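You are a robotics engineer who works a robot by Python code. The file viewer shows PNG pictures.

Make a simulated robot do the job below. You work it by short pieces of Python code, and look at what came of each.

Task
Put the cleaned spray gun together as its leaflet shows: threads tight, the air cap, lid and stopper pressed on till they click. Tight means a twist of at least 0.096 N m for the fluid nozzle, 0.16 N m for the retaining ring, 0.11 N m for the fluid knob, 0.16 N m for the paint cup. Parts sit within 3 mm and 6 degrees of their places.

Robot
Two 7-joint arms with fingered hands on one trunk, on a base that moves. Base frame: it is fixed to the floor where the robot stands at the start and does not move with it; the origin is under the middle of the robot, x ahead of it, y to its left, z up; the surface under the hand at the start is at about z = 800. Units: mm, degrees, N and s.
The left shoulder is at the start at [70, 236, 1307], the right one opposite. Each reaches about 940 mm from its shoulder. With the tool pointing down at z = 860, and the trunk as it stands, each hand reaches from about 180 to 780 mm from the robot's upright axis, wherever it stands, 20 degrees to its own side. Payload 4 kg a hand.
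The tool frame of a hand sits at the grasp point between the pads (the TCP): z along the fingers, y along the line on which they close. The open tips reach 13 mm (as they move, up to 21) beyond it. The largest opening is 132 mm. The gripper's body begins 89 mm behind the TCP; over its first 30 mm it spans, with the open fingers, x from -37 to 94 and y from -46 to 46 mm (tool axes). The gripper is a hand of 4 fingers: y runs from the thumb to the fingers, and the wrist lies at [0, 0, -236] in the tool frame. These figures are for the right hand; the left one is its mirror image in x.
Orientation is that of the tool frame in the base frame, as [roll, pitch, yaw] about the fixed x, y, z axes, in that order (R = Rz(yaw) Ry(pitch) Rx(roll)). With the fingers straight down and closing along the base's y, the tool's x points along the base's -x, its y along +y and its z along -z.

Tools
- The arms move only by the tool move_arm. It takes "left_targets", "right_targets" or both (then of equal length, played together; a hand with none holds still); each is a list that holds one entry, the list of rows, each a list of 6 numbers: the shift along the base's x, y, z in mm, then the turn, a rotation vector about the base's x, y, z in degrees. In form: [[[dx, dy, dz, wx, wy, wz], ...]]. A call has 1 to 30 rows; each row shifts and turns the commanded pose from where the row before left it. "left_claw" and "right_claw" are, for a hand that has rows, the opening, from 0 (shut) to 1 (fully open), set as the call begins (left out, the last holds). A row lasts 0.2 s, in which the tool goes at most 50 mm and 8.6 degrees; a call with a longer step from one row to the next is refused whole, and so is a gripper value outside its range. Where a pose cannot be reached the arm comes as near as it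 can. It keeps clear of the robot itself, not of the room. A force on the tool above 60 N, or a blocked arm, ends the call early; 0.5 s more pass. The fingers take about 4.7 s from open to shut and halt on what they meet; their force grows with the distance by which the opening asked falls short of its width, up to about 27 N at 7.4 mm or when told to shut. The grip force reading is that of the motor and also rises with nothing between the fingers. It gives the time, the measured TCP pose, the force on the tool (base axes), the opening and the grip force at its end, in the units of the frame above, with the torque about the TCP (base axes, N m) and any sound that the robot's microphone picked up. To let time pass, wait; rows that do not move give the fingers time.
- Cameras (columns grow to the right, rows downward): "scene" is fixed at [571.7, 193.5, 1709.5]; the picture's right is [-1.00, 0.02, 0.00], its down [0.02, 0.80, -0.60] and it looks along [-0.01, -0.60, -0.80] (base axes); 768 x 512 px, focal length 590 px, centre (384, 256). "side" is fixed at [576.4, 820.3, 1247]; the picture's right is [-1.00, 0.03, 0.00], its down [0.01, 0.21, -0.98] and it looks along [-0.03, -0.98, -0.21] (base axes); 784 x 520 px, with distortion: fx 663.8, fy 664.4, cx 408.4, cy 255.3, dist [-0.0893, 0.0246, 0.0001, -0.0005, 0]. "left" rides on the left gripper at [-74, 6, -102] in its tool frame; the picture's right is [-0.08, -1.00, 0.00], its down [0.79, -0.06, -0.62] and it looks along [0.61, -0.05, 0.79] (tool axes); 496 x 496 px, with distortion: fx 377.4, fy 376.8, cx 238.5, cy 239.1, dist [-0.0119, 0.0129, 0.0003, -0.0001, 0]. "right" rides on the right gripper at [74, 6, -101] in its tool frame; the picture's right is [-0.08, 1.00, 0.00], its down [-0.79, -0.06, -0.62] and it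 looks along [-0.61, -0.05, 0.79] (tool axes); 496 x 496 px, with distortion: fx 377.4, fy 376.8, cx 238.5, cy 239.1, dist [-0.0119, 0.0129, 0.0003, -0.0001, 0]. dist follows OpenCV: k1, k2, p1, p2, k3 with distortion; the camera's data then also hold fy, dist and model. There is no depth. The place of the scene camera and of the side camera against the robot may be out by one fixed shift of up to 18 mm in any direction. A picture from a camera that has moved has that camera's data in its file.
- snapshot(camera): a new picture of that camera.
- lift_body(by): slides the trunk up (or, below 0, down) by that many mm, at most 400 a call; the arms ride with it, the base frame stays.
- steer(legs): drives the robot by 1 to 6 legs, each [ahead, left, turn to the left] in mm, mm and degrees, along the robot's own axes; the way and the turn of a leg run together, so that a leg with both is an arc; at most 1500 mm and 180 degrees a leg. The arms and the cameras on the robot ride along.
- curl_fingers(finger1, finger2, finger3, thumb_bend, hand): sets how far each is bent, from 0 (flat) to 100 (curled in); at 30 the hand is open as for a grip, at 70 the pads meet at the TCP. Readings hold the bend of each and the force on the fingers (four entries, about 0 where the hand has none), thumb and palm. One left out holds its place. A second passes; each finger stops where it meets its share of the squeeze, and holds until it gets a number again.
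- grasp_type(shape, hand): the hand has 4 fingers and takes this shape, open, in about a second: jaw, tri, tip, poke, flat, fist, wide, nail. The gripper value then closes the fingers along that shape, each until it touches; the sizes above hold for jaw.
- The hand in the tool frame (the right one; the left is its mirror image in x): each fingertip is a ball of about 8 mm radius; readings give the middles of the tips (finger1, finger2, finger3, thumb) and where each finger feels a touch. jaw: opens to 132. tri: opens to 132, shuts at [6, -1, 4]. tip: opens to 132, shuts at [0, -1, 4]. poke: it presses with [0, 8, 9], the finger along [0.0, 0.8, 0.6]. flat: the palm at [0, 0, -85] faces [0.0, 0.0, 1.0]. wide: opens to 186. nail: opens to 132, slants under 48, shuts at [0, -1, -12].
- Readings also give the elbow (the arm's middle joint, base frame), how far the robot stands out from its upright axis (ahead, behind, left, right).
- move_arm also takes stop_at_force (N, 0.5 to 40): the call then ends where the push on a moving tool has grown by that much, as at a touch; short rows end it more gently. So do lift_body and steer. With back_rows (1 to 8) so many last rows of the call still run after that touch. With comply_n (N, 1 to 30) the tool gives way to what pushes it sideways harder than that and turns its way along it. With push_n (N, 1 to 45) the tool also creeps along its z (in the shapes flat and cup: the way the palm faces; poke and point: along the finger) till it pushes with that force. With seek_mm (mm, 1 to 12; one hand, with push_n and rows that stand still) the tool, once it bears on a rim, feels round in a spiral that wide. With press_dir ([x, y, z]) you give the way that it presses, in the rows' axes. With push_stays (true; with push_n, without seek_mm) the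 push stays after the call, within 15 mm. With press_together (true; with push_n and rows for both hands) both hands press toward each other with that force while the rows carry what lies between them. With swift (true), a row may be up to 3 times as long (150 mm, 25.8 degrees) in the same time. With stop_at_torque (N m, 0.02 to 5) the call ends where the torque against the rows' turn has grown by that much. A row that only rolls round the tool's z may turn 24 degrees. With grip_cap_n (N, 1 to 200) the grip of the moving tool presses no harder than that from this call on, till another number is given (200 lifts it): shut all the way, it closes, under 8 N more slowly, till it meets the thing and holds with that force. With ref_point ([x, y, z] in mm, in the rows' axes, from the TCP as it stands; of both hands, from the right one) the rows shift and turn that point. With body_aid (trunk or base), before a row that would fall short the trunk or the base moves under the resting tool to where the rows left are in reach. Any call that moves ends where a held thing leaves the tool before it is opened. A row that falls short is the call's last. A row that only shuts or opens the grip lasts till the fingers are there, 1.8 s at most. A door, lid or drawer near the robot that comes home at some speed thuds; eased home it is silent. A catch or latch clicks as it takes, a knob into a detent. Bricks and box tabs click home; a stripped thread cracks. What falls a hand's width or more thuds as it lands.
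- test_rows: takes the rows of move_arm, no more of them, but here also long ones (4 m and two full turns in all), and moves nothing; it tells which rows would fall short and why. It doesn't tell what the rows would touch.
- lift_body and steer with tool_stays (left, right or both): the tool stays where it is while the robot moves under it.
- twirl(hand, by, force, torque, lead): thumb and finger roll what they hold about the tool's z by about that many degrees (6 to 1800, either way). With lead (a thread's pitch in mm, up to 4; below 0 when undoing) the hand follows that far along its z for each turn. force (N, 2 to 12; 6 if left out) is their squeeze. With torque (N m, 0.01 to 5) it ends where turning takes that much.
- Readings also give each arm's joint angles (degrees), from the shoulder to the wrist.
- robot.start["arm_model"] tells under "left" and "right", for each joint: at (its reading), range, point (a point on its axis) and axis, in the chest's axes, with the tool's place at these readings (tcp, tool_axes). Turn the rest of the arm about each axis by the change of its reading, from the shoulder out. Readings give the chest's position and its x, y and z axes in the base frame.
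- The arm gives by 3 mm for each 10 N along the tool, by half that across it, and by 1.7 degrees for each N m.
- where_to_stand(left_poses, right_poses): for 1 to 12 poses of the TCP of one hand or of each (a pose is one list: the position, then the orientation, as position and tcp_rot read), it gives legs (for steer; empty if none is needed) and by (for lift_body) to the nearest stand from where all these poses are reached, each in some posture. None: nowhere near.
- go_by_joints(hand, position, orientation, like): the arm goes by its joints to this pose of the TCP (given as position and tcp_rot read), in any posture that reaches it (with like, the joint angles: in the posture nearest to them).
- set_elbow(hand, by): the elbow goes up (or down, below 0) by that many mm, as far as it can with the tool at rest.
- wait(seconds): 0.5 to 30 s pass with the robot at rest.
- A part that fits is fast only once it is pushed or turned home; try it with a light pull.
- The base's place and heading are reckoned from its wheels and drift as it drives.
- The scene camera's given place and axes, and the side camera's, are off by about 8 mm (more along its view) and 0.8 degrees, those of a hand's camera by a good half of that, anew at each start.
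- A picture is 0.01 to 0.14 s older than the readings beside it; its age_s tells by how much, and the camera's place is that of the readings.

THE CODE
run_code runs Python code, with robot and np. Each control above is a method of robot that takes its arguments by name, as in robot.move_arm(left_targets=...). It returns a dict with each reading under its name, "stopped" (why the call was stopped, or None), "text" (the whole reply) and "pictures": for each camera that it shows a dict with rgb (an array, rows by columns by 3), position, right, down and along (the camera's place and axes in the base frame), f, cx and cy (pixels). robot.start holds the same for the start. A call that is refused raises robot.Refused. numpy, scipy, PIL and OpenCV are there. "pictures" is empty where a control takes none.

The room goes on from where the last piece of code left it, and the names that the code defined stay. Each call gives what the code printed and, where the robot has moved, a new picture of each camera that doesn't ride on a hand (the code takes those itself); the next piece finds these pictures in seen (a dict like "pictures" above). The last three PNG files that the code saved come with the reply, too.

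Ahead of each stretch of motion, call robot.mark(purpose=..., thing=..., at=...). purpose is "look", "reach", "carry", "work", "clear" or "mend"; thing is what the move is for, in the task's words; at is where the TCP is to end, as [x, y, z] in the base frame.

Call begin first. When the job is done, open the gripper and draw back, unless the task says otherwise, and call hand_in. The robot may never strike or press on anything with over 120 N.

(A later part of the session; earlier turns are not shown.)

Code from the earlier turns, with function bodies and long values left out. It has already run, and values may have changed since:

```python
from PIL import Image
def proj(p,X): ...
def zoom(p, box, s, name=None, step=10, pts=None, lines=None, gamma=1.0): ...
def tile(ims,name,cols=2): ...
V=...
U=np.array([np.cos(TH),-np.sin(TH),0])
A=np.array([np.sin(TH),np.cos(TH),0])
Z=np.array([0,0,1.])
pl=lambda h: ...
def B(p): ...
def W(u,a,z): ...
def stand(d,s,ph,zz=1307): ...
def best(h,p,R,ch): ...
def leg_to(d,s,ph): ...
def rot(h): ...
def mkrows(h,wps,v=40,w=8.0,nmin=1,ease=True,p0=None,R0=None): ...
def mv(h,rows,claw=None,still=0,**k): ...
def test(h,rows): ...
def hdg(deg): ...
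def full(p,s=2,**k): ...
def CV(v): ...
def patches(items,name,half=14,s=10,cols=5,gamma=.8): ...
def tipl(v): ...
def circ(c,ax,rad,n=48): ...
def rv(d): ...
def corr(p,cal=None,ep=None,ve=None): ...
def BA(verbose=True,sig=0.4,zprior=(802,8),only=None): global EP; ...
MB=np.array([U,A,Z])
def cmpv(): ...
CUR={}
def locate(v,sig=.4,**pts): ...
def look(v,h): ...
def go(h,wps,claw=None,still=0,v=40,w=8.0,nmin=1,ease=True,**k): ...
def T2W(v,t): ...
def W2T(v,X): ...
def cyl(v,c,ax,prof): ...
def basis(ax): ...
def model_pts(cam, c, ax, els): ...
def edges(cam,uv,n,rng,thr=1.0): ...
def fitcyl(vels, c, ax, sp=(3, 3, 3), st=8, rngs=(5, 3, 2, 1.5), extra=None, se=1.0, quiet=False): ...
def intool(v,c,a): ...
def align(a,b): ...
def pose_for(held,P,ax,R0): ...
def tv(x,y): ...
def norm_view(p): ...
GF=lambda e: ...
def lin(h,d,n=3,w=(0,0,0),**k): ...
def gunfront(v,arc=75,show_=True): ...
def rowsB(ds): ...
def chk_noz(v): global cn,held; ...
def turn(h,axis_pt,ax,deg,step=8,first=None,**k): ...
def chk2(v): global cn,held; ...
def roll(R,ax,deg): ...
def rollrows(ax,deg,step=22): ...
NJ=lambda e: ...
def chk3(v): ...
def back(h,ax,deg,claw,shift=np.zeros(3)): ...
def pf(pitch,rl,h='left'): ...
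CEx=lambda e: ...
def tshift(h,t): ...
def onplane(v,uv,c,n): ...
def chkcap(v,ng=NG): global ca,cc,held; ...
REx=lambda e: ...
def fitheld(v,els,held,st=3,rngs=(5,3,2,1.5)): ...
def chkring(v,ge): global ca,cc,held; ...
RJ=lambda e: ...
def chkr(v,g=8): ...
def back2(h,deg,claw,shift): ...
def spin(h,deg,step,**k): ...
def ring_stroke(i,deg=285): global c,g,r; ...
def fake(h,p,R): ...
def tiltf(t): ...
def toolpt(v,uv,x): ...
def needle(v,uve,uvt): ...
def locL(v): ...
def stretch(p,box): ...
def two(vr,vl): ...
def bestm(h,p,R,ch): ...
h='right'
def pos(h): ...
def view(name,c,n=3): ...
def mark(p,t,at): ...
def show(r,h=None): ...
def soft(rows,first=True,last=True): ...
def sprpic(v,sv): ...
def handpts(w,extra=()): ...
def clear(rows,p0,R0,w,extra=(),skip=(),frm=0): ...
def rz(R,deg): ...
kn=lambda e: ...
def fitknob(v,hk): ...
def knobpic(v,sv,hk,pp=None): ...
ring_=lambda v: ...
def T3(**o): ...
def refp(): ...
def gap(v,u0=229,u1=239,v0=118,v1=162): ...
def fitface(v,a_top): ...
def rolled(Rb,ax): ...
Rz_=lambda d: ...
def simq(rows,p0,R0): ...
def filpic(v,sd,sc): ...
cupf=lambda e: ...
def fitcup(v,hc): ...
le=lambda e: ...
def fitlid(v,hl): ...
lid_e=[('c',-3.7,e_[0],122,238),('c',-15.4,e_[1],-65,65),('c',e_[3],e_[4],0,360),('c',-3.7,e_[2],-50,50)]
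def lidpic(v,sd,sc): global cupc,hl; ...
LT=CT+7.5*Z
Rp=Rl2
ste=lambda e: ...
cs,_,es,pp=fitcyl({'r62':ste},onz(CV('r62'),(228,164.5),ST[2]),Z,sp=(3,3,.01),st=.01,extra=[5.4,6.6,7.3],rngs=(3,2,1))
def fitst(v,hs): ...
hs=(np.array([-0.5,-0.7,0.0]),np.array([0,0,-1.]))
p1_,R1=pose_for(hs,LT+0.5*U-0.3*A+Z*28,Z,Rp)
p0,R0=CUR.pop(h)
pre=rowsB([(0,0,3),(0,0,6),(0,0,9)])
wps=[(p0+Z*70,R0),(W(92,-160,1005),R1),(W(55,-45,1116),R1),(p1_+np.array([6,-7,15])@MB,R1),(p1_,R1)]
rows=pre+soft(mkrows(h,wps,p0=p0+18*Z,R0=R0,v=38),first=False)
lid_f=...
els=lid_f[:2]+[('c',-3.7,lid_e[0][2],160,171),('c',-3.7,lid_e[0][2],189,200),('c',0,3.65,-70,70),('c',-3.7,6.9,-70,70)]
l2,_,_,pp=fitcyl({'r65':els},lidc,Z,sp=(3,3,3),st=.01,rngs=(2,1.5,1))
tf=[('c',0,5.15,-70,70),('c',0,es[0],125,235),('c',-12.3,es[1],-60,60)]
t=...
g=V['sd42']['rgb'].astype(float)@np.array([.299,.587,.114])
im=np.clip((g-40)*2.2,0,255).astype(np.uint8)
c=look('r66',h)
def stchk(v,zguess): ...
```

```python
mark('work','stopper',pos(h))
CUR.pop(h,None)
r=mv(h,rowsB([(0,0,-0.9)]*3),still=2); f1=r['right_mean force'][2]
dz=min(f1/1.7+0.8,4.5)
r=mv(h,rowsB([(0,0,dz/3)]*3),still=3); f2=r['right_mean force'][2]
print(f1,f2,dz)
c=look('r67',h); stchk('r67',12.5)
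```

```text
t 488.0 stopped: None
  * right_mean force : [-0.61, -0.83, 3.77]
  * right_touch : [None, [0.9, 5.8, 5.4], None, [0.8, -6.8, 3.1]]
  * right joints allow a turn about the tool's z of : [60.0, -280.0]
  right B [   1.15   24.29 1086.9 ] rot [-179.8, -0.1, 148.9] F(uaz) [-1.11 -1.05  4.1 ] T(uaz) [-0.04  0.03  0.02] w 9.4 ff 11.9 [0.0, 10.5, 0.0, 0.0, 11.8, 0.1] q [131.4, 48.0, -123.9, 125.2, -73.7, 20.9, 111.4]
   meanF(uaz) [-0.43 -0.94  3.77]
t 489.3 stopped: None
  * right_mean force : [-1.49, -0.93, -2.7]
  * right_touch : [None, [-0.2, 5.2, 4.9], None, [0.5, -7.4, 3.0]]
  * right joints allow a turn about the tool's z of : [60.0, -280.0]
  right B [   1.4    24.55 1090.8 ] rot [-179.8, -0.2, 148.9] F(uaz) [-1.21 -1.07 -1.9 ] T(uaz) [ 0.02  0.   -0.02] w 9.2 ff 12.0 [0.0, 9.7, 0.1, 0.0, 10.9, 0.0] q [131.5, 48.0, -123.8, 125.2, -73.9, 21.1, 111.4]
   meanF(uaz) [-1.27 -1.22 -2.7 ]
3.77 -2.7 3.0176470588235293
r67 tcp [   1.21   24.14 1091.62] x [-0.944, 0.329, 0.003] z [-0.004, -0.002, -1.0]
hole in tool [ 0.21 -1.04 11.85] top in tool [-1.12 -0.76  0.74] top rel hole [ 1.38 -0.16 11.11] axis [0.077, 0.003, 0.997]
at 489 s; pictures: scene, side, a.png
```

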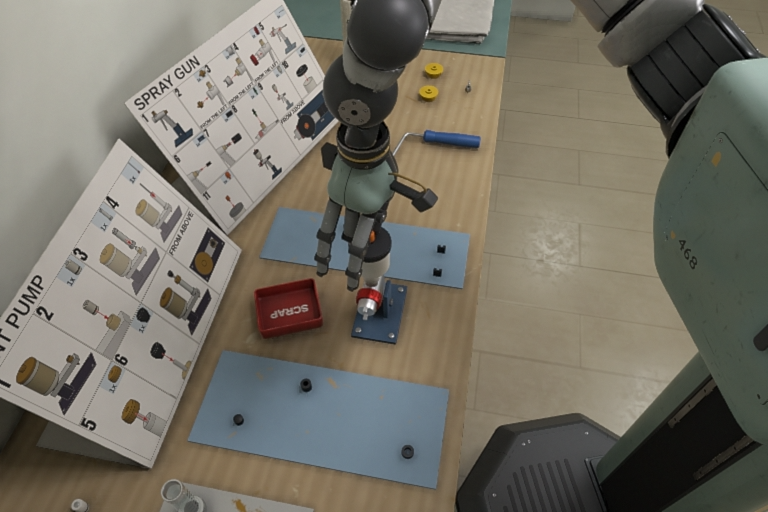

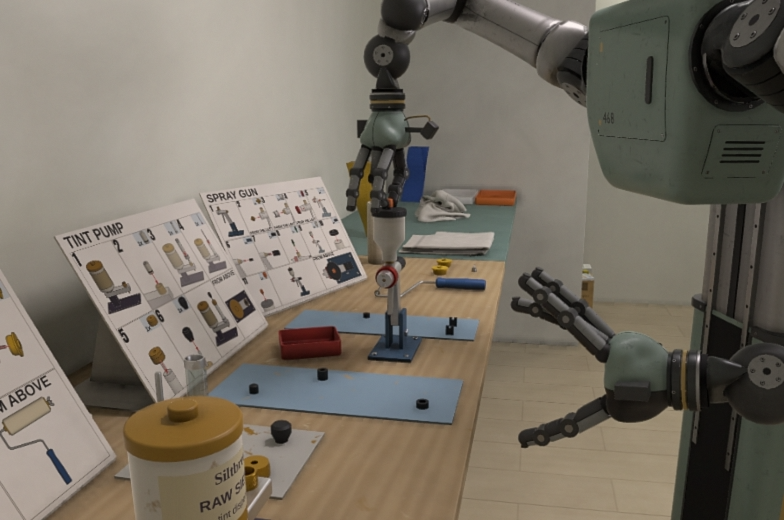

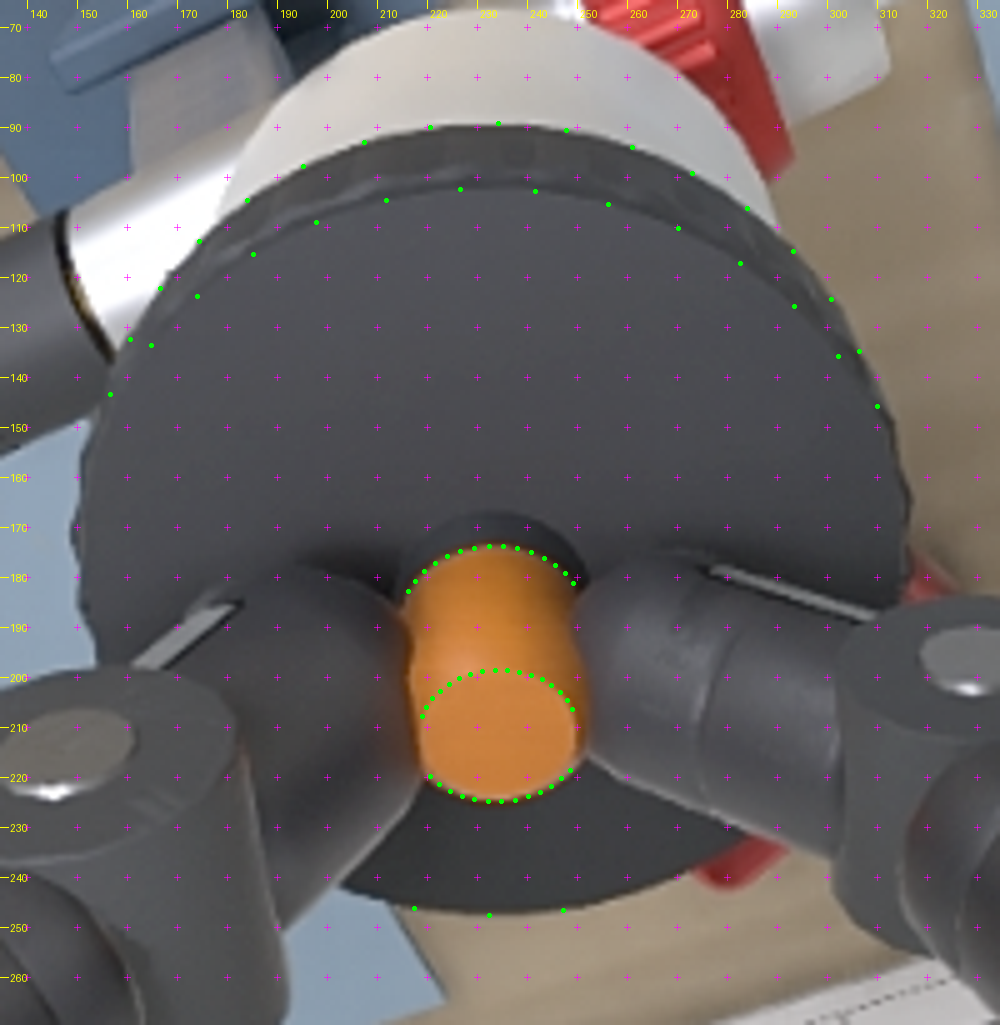

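```python
CUR.pop(h,None)
p0,R0=pos(h),rot(h)
pe=W(95,-65,1175)
rows=rowsB([(0,0,0),(0,0,9)])+mkrows(h,[(p0+Z*42,R0),(pe,R0)],p0=p0+9*Z,R0=R0,v=34)
t=test(h,rows)
if t.startswith('every'):
    mark('clear','spray gun',pe)
    r=mv(h,rows,claw=40/132,grip_cap_n=200)
    view('r68','right');view('sd44','side',8);view('sc44','scene',8);view('l54','left',6)
    ims=[]
    for v in('sd44','sc44','l54'):
        c_=CV(v); Pq=W(0,0,985); uv=proj(c_,Pq[None])[0]; s_=np.linalg.norm(Pq-c_['position'])/V[v]['f']; hw=100/s_; print(v,uv)
        ims.append(zoom(V[v],(uv[0]-hw,uv[1]-hw*1.35,uv[0]+hw,uv[1]+hw*1.35),300/hw,gamma=.8,step=0))
    tile(ims,'a.png',cols=3)
    full(V['l54'],2,name='b.png')
```

```text
8 rows: every row is in reach
right fingertips at the last pose, as now bent (base frame): [[677.0, -337.0, 1171.0], [663.0, -405.0, 1169.0], [717.0, -360.0, 1171.0], [650.0, -427.0, 1171.0]]
t 492.7 stopped: None
  * right joints allow a turn about the tool's z of : [90.0, -250.0]
  right B [  95.7  -65.  1173.6] rot [-179.9, 0.0, 149.1] F(uaz) [-0.44  0.62 -0.6 ] T(uaz) [ 0.   -0.02 -0.03] w 40.1 ff 0.1 [0.0, 0.0, 0.0, 0.1, 0.0, 0.1] q [146.5, 48.4, -139.2, 104.1, -80.3, 32.2, 82.0]
sd44 [391.56 256.58]
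sc44 [373.68 264.43]
l54 [   -9.65 -1600.61]
at 493 s; pictures: scene, side, a.png, b.png
```

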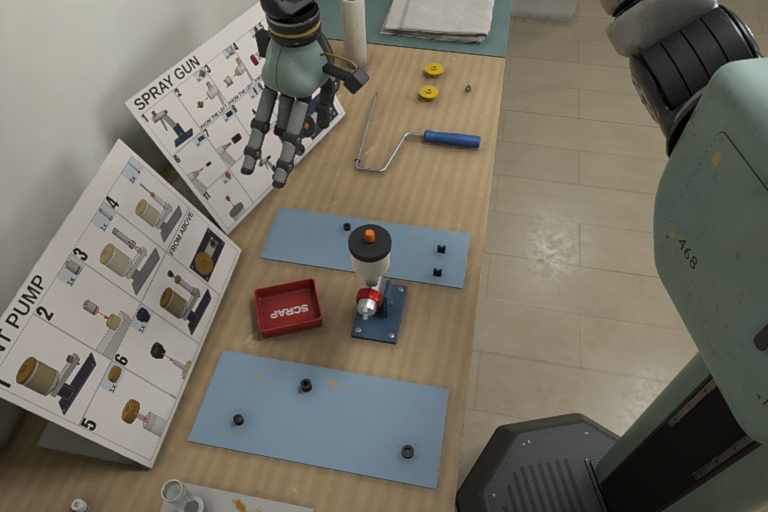

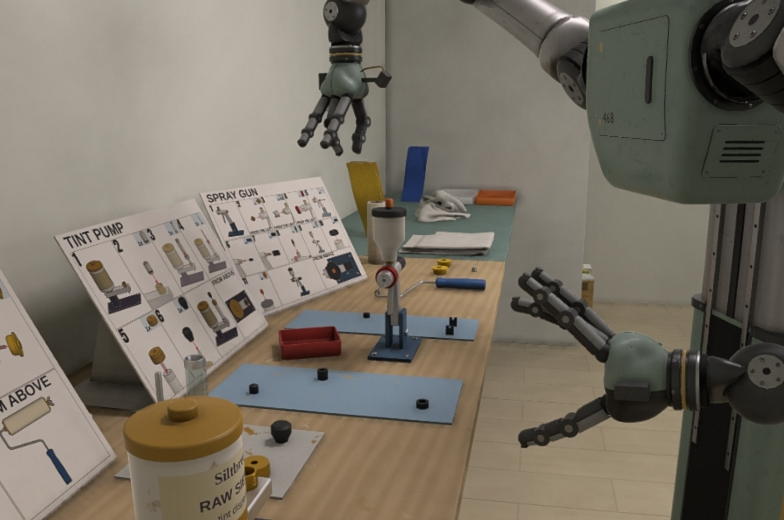

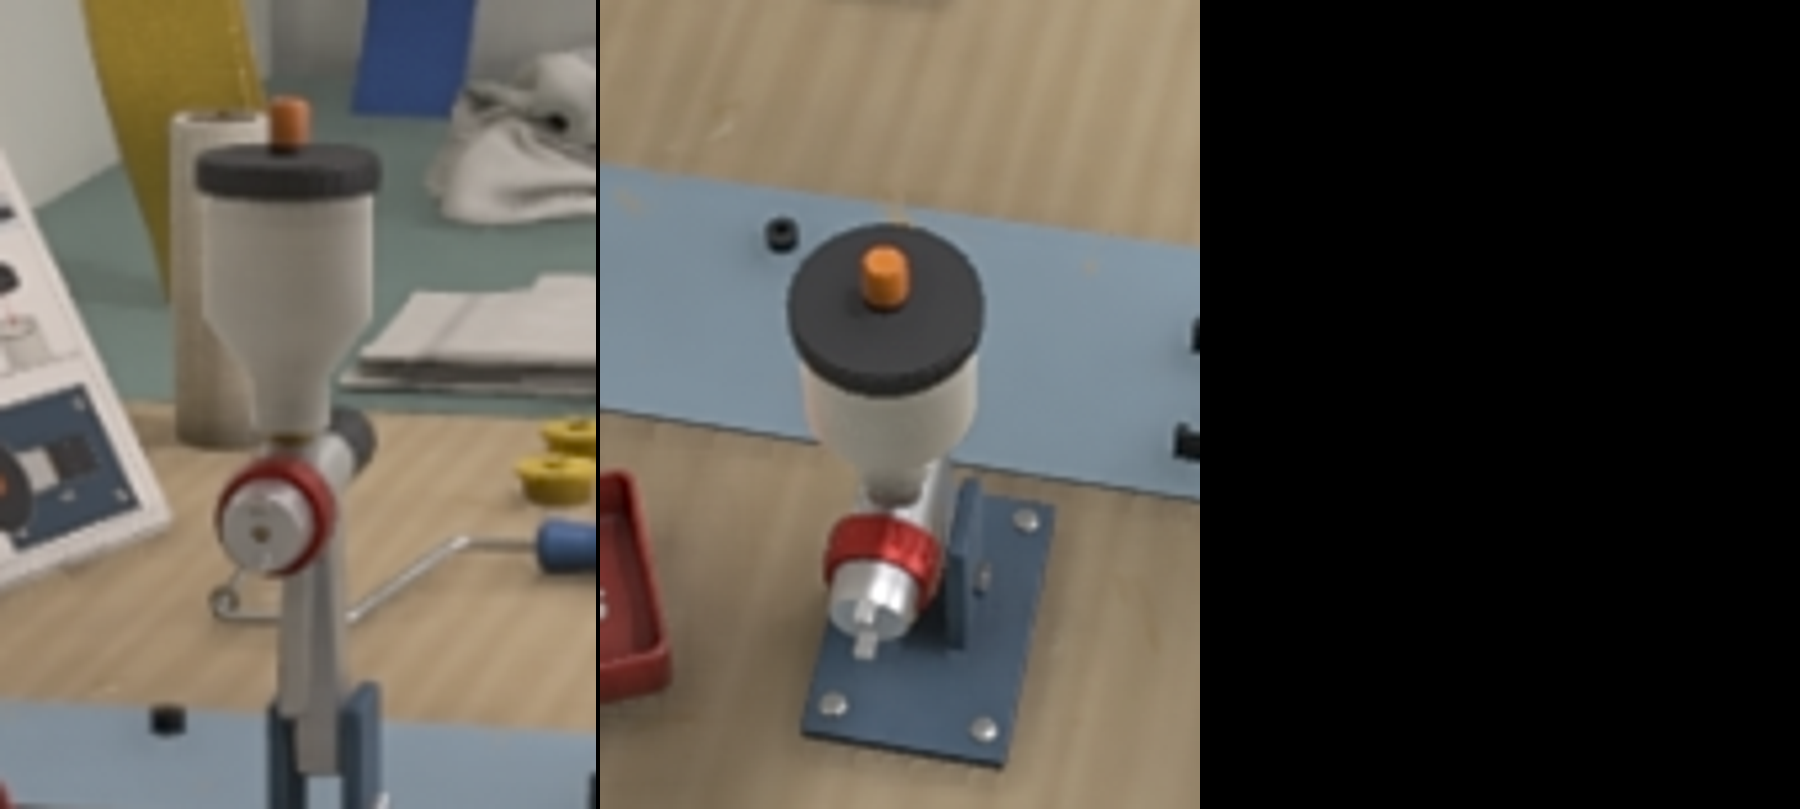

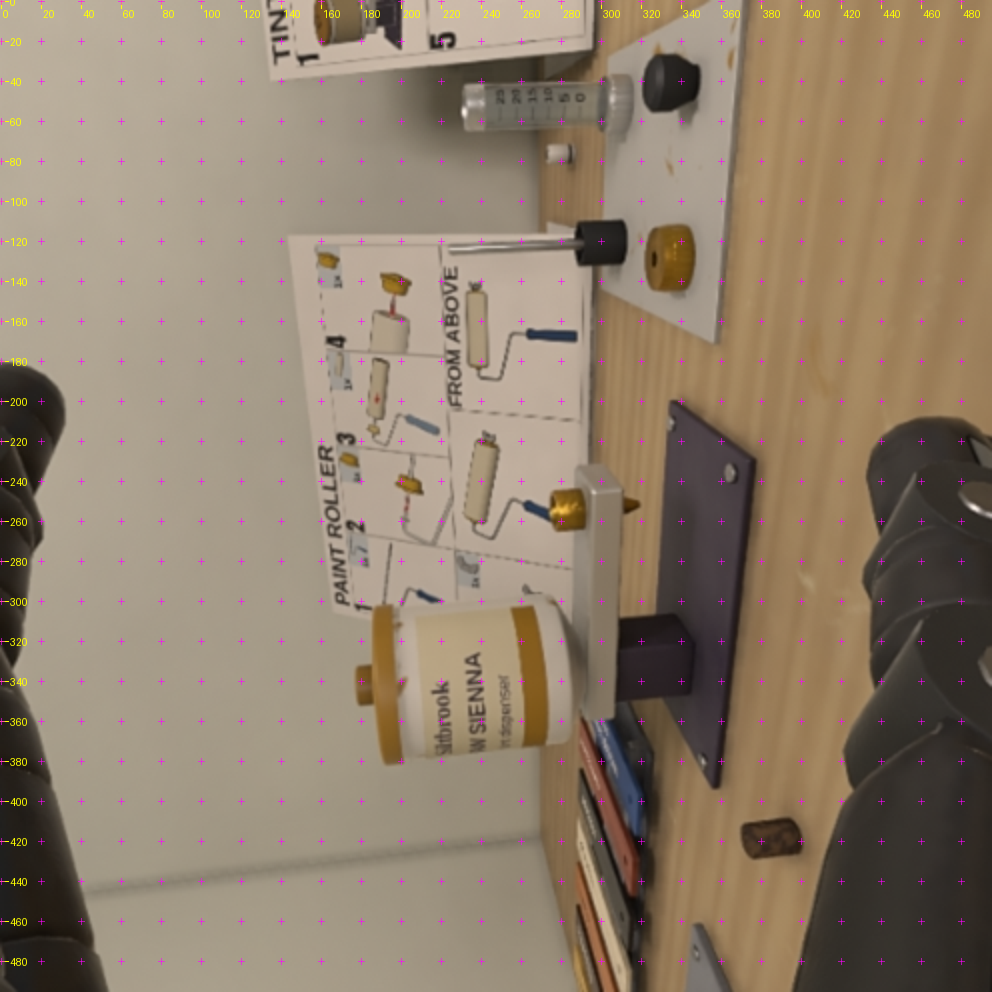

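```python
ims=[]
for cam,v in(('scene','sc44'),('side','sd44')):
    a0=robot.start['pictures'][cam]['rgb'].astype(float); a1=V[v]['rgb'].astype(float)
    a1=a1*np.median(a0[300:],axis=(0,1))/np.median(a1[300:],axis=(0,1)) if False else a1*np.median(a0/np.maximum(a1,1),axis=(0,1))
    ims+= [Image.fromarray(a0.astype(np.uint8)),Image.fromarray(np.clip(np.abs(a0-a1)*3,0,255).astype(np.uint8))]
tile(ims,'a.png',cols=2)
full(V['r68'],2,name='b.png')
S_=W(20,-204,808); ims=[]
for v in ['r2','r52','r55','r56','r62','r63','r68','sd20','sd44']:
    c_=CV(v); uv=proj(c_,S_[None])[0]; print(v,uv)
    if 0<uv[0]<V[v]['rgb'].shape[1] and 0<uv[1]<496: ims.append(zoom(V[v],(uv[0]-22,uv[1]-22,uv[0]+22,uv[1]+22),8,gamma=.7,step=0,pts=[uv]))
tile(ims,'c.png',cols=4)
```

```text
r2 [61.87 49.2 ]
r52 [228.64 227.54]
r55 [233.63 251.99]
r56 [233.59 252.17]
r62 [121.86 -74.52]
r63 [ 95.56 -80.45]
r68 [88.43  9.23]
sd20 [402.53 316.93]
sd44 [402.53 316.93]
at 493 s; pictures: a.png, b.png, c.png
```

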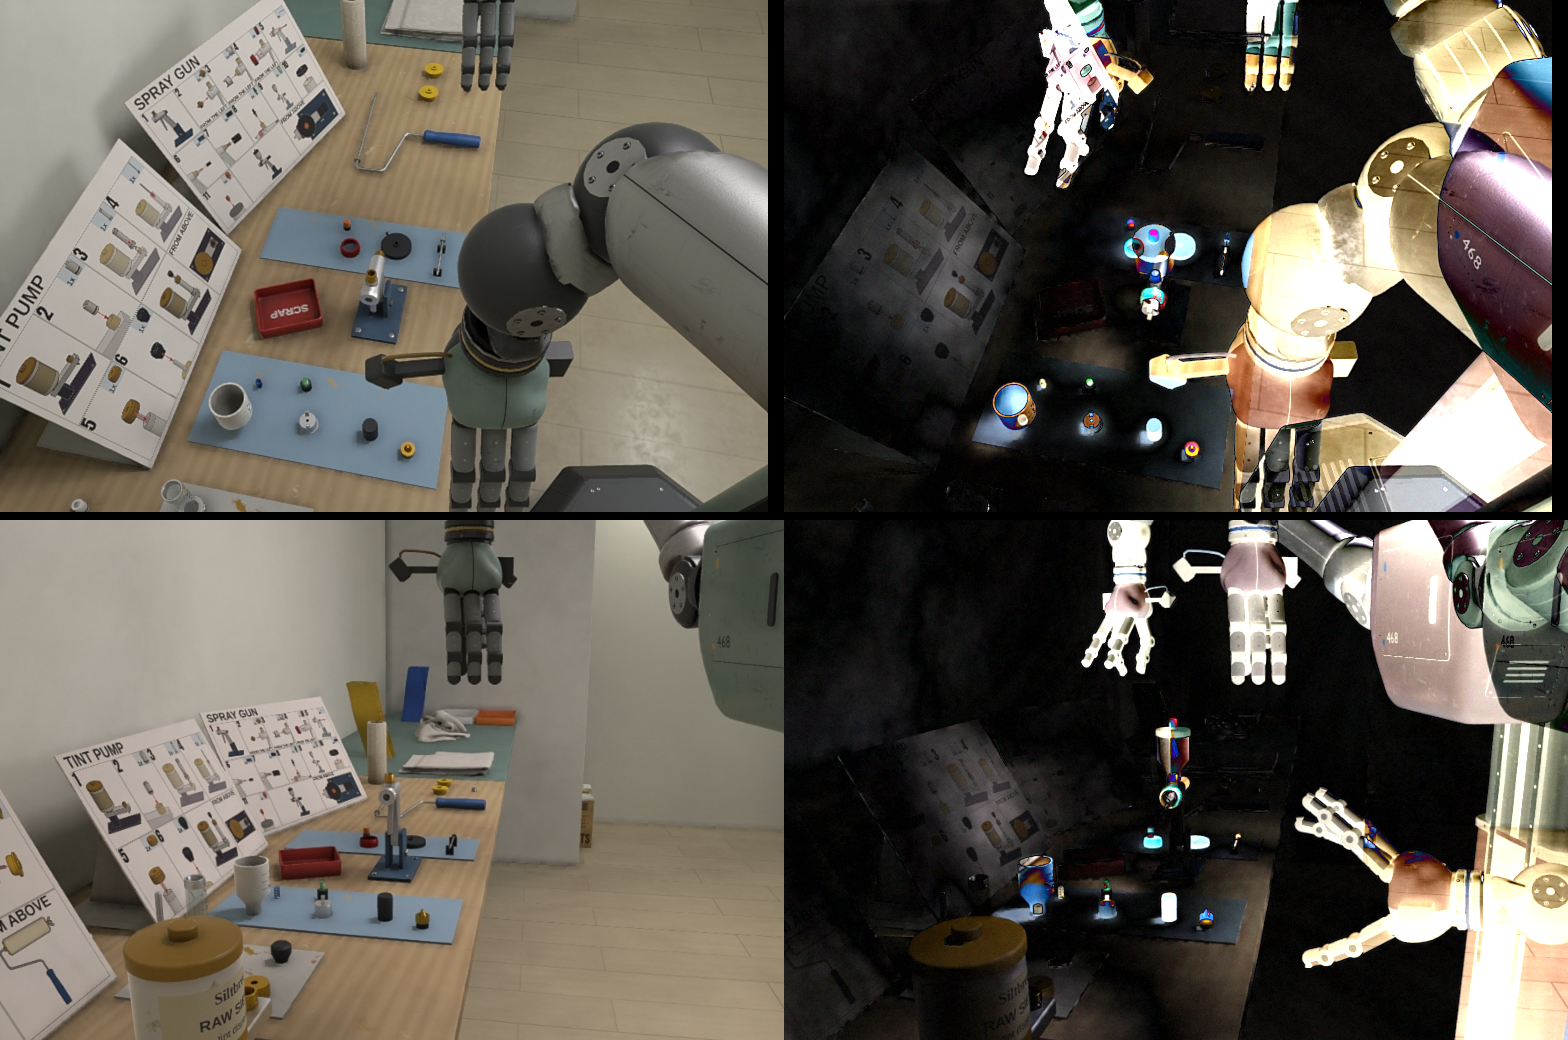

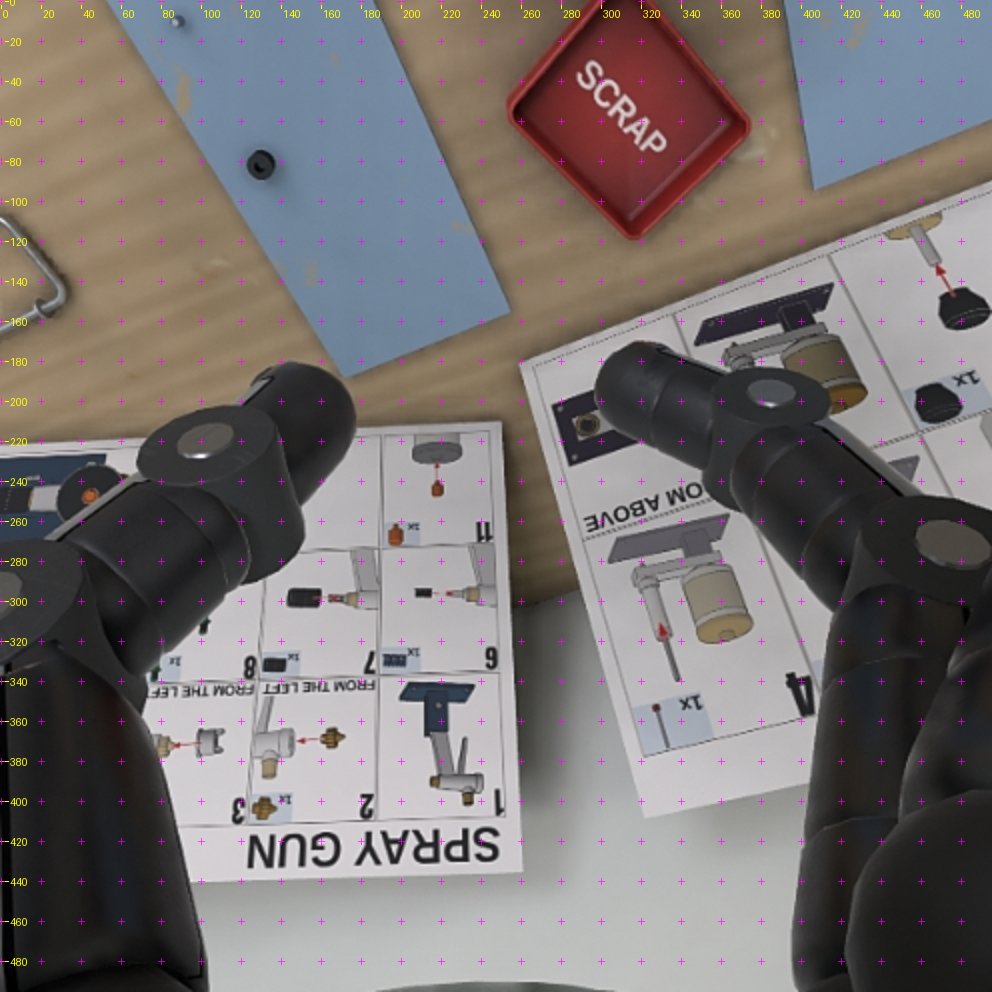

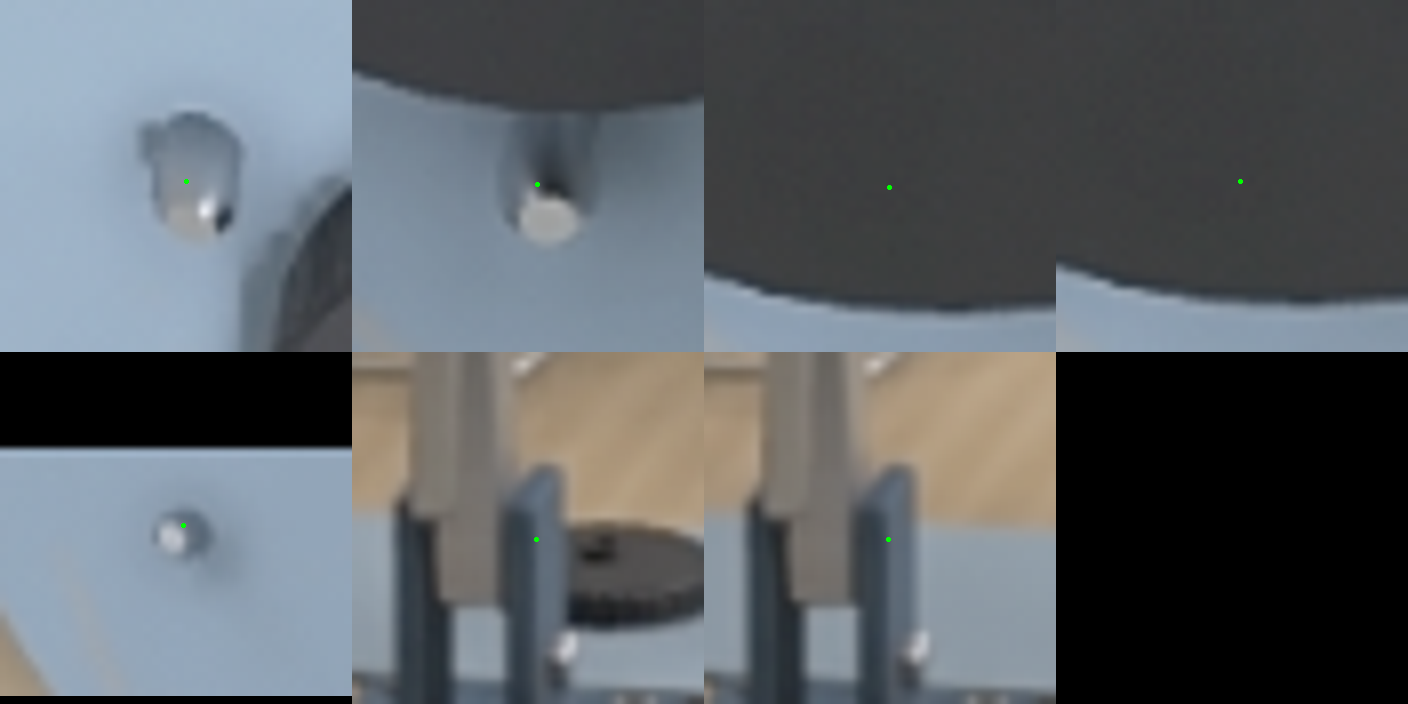

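Request:
hand_in()

```text
Handed in.
```

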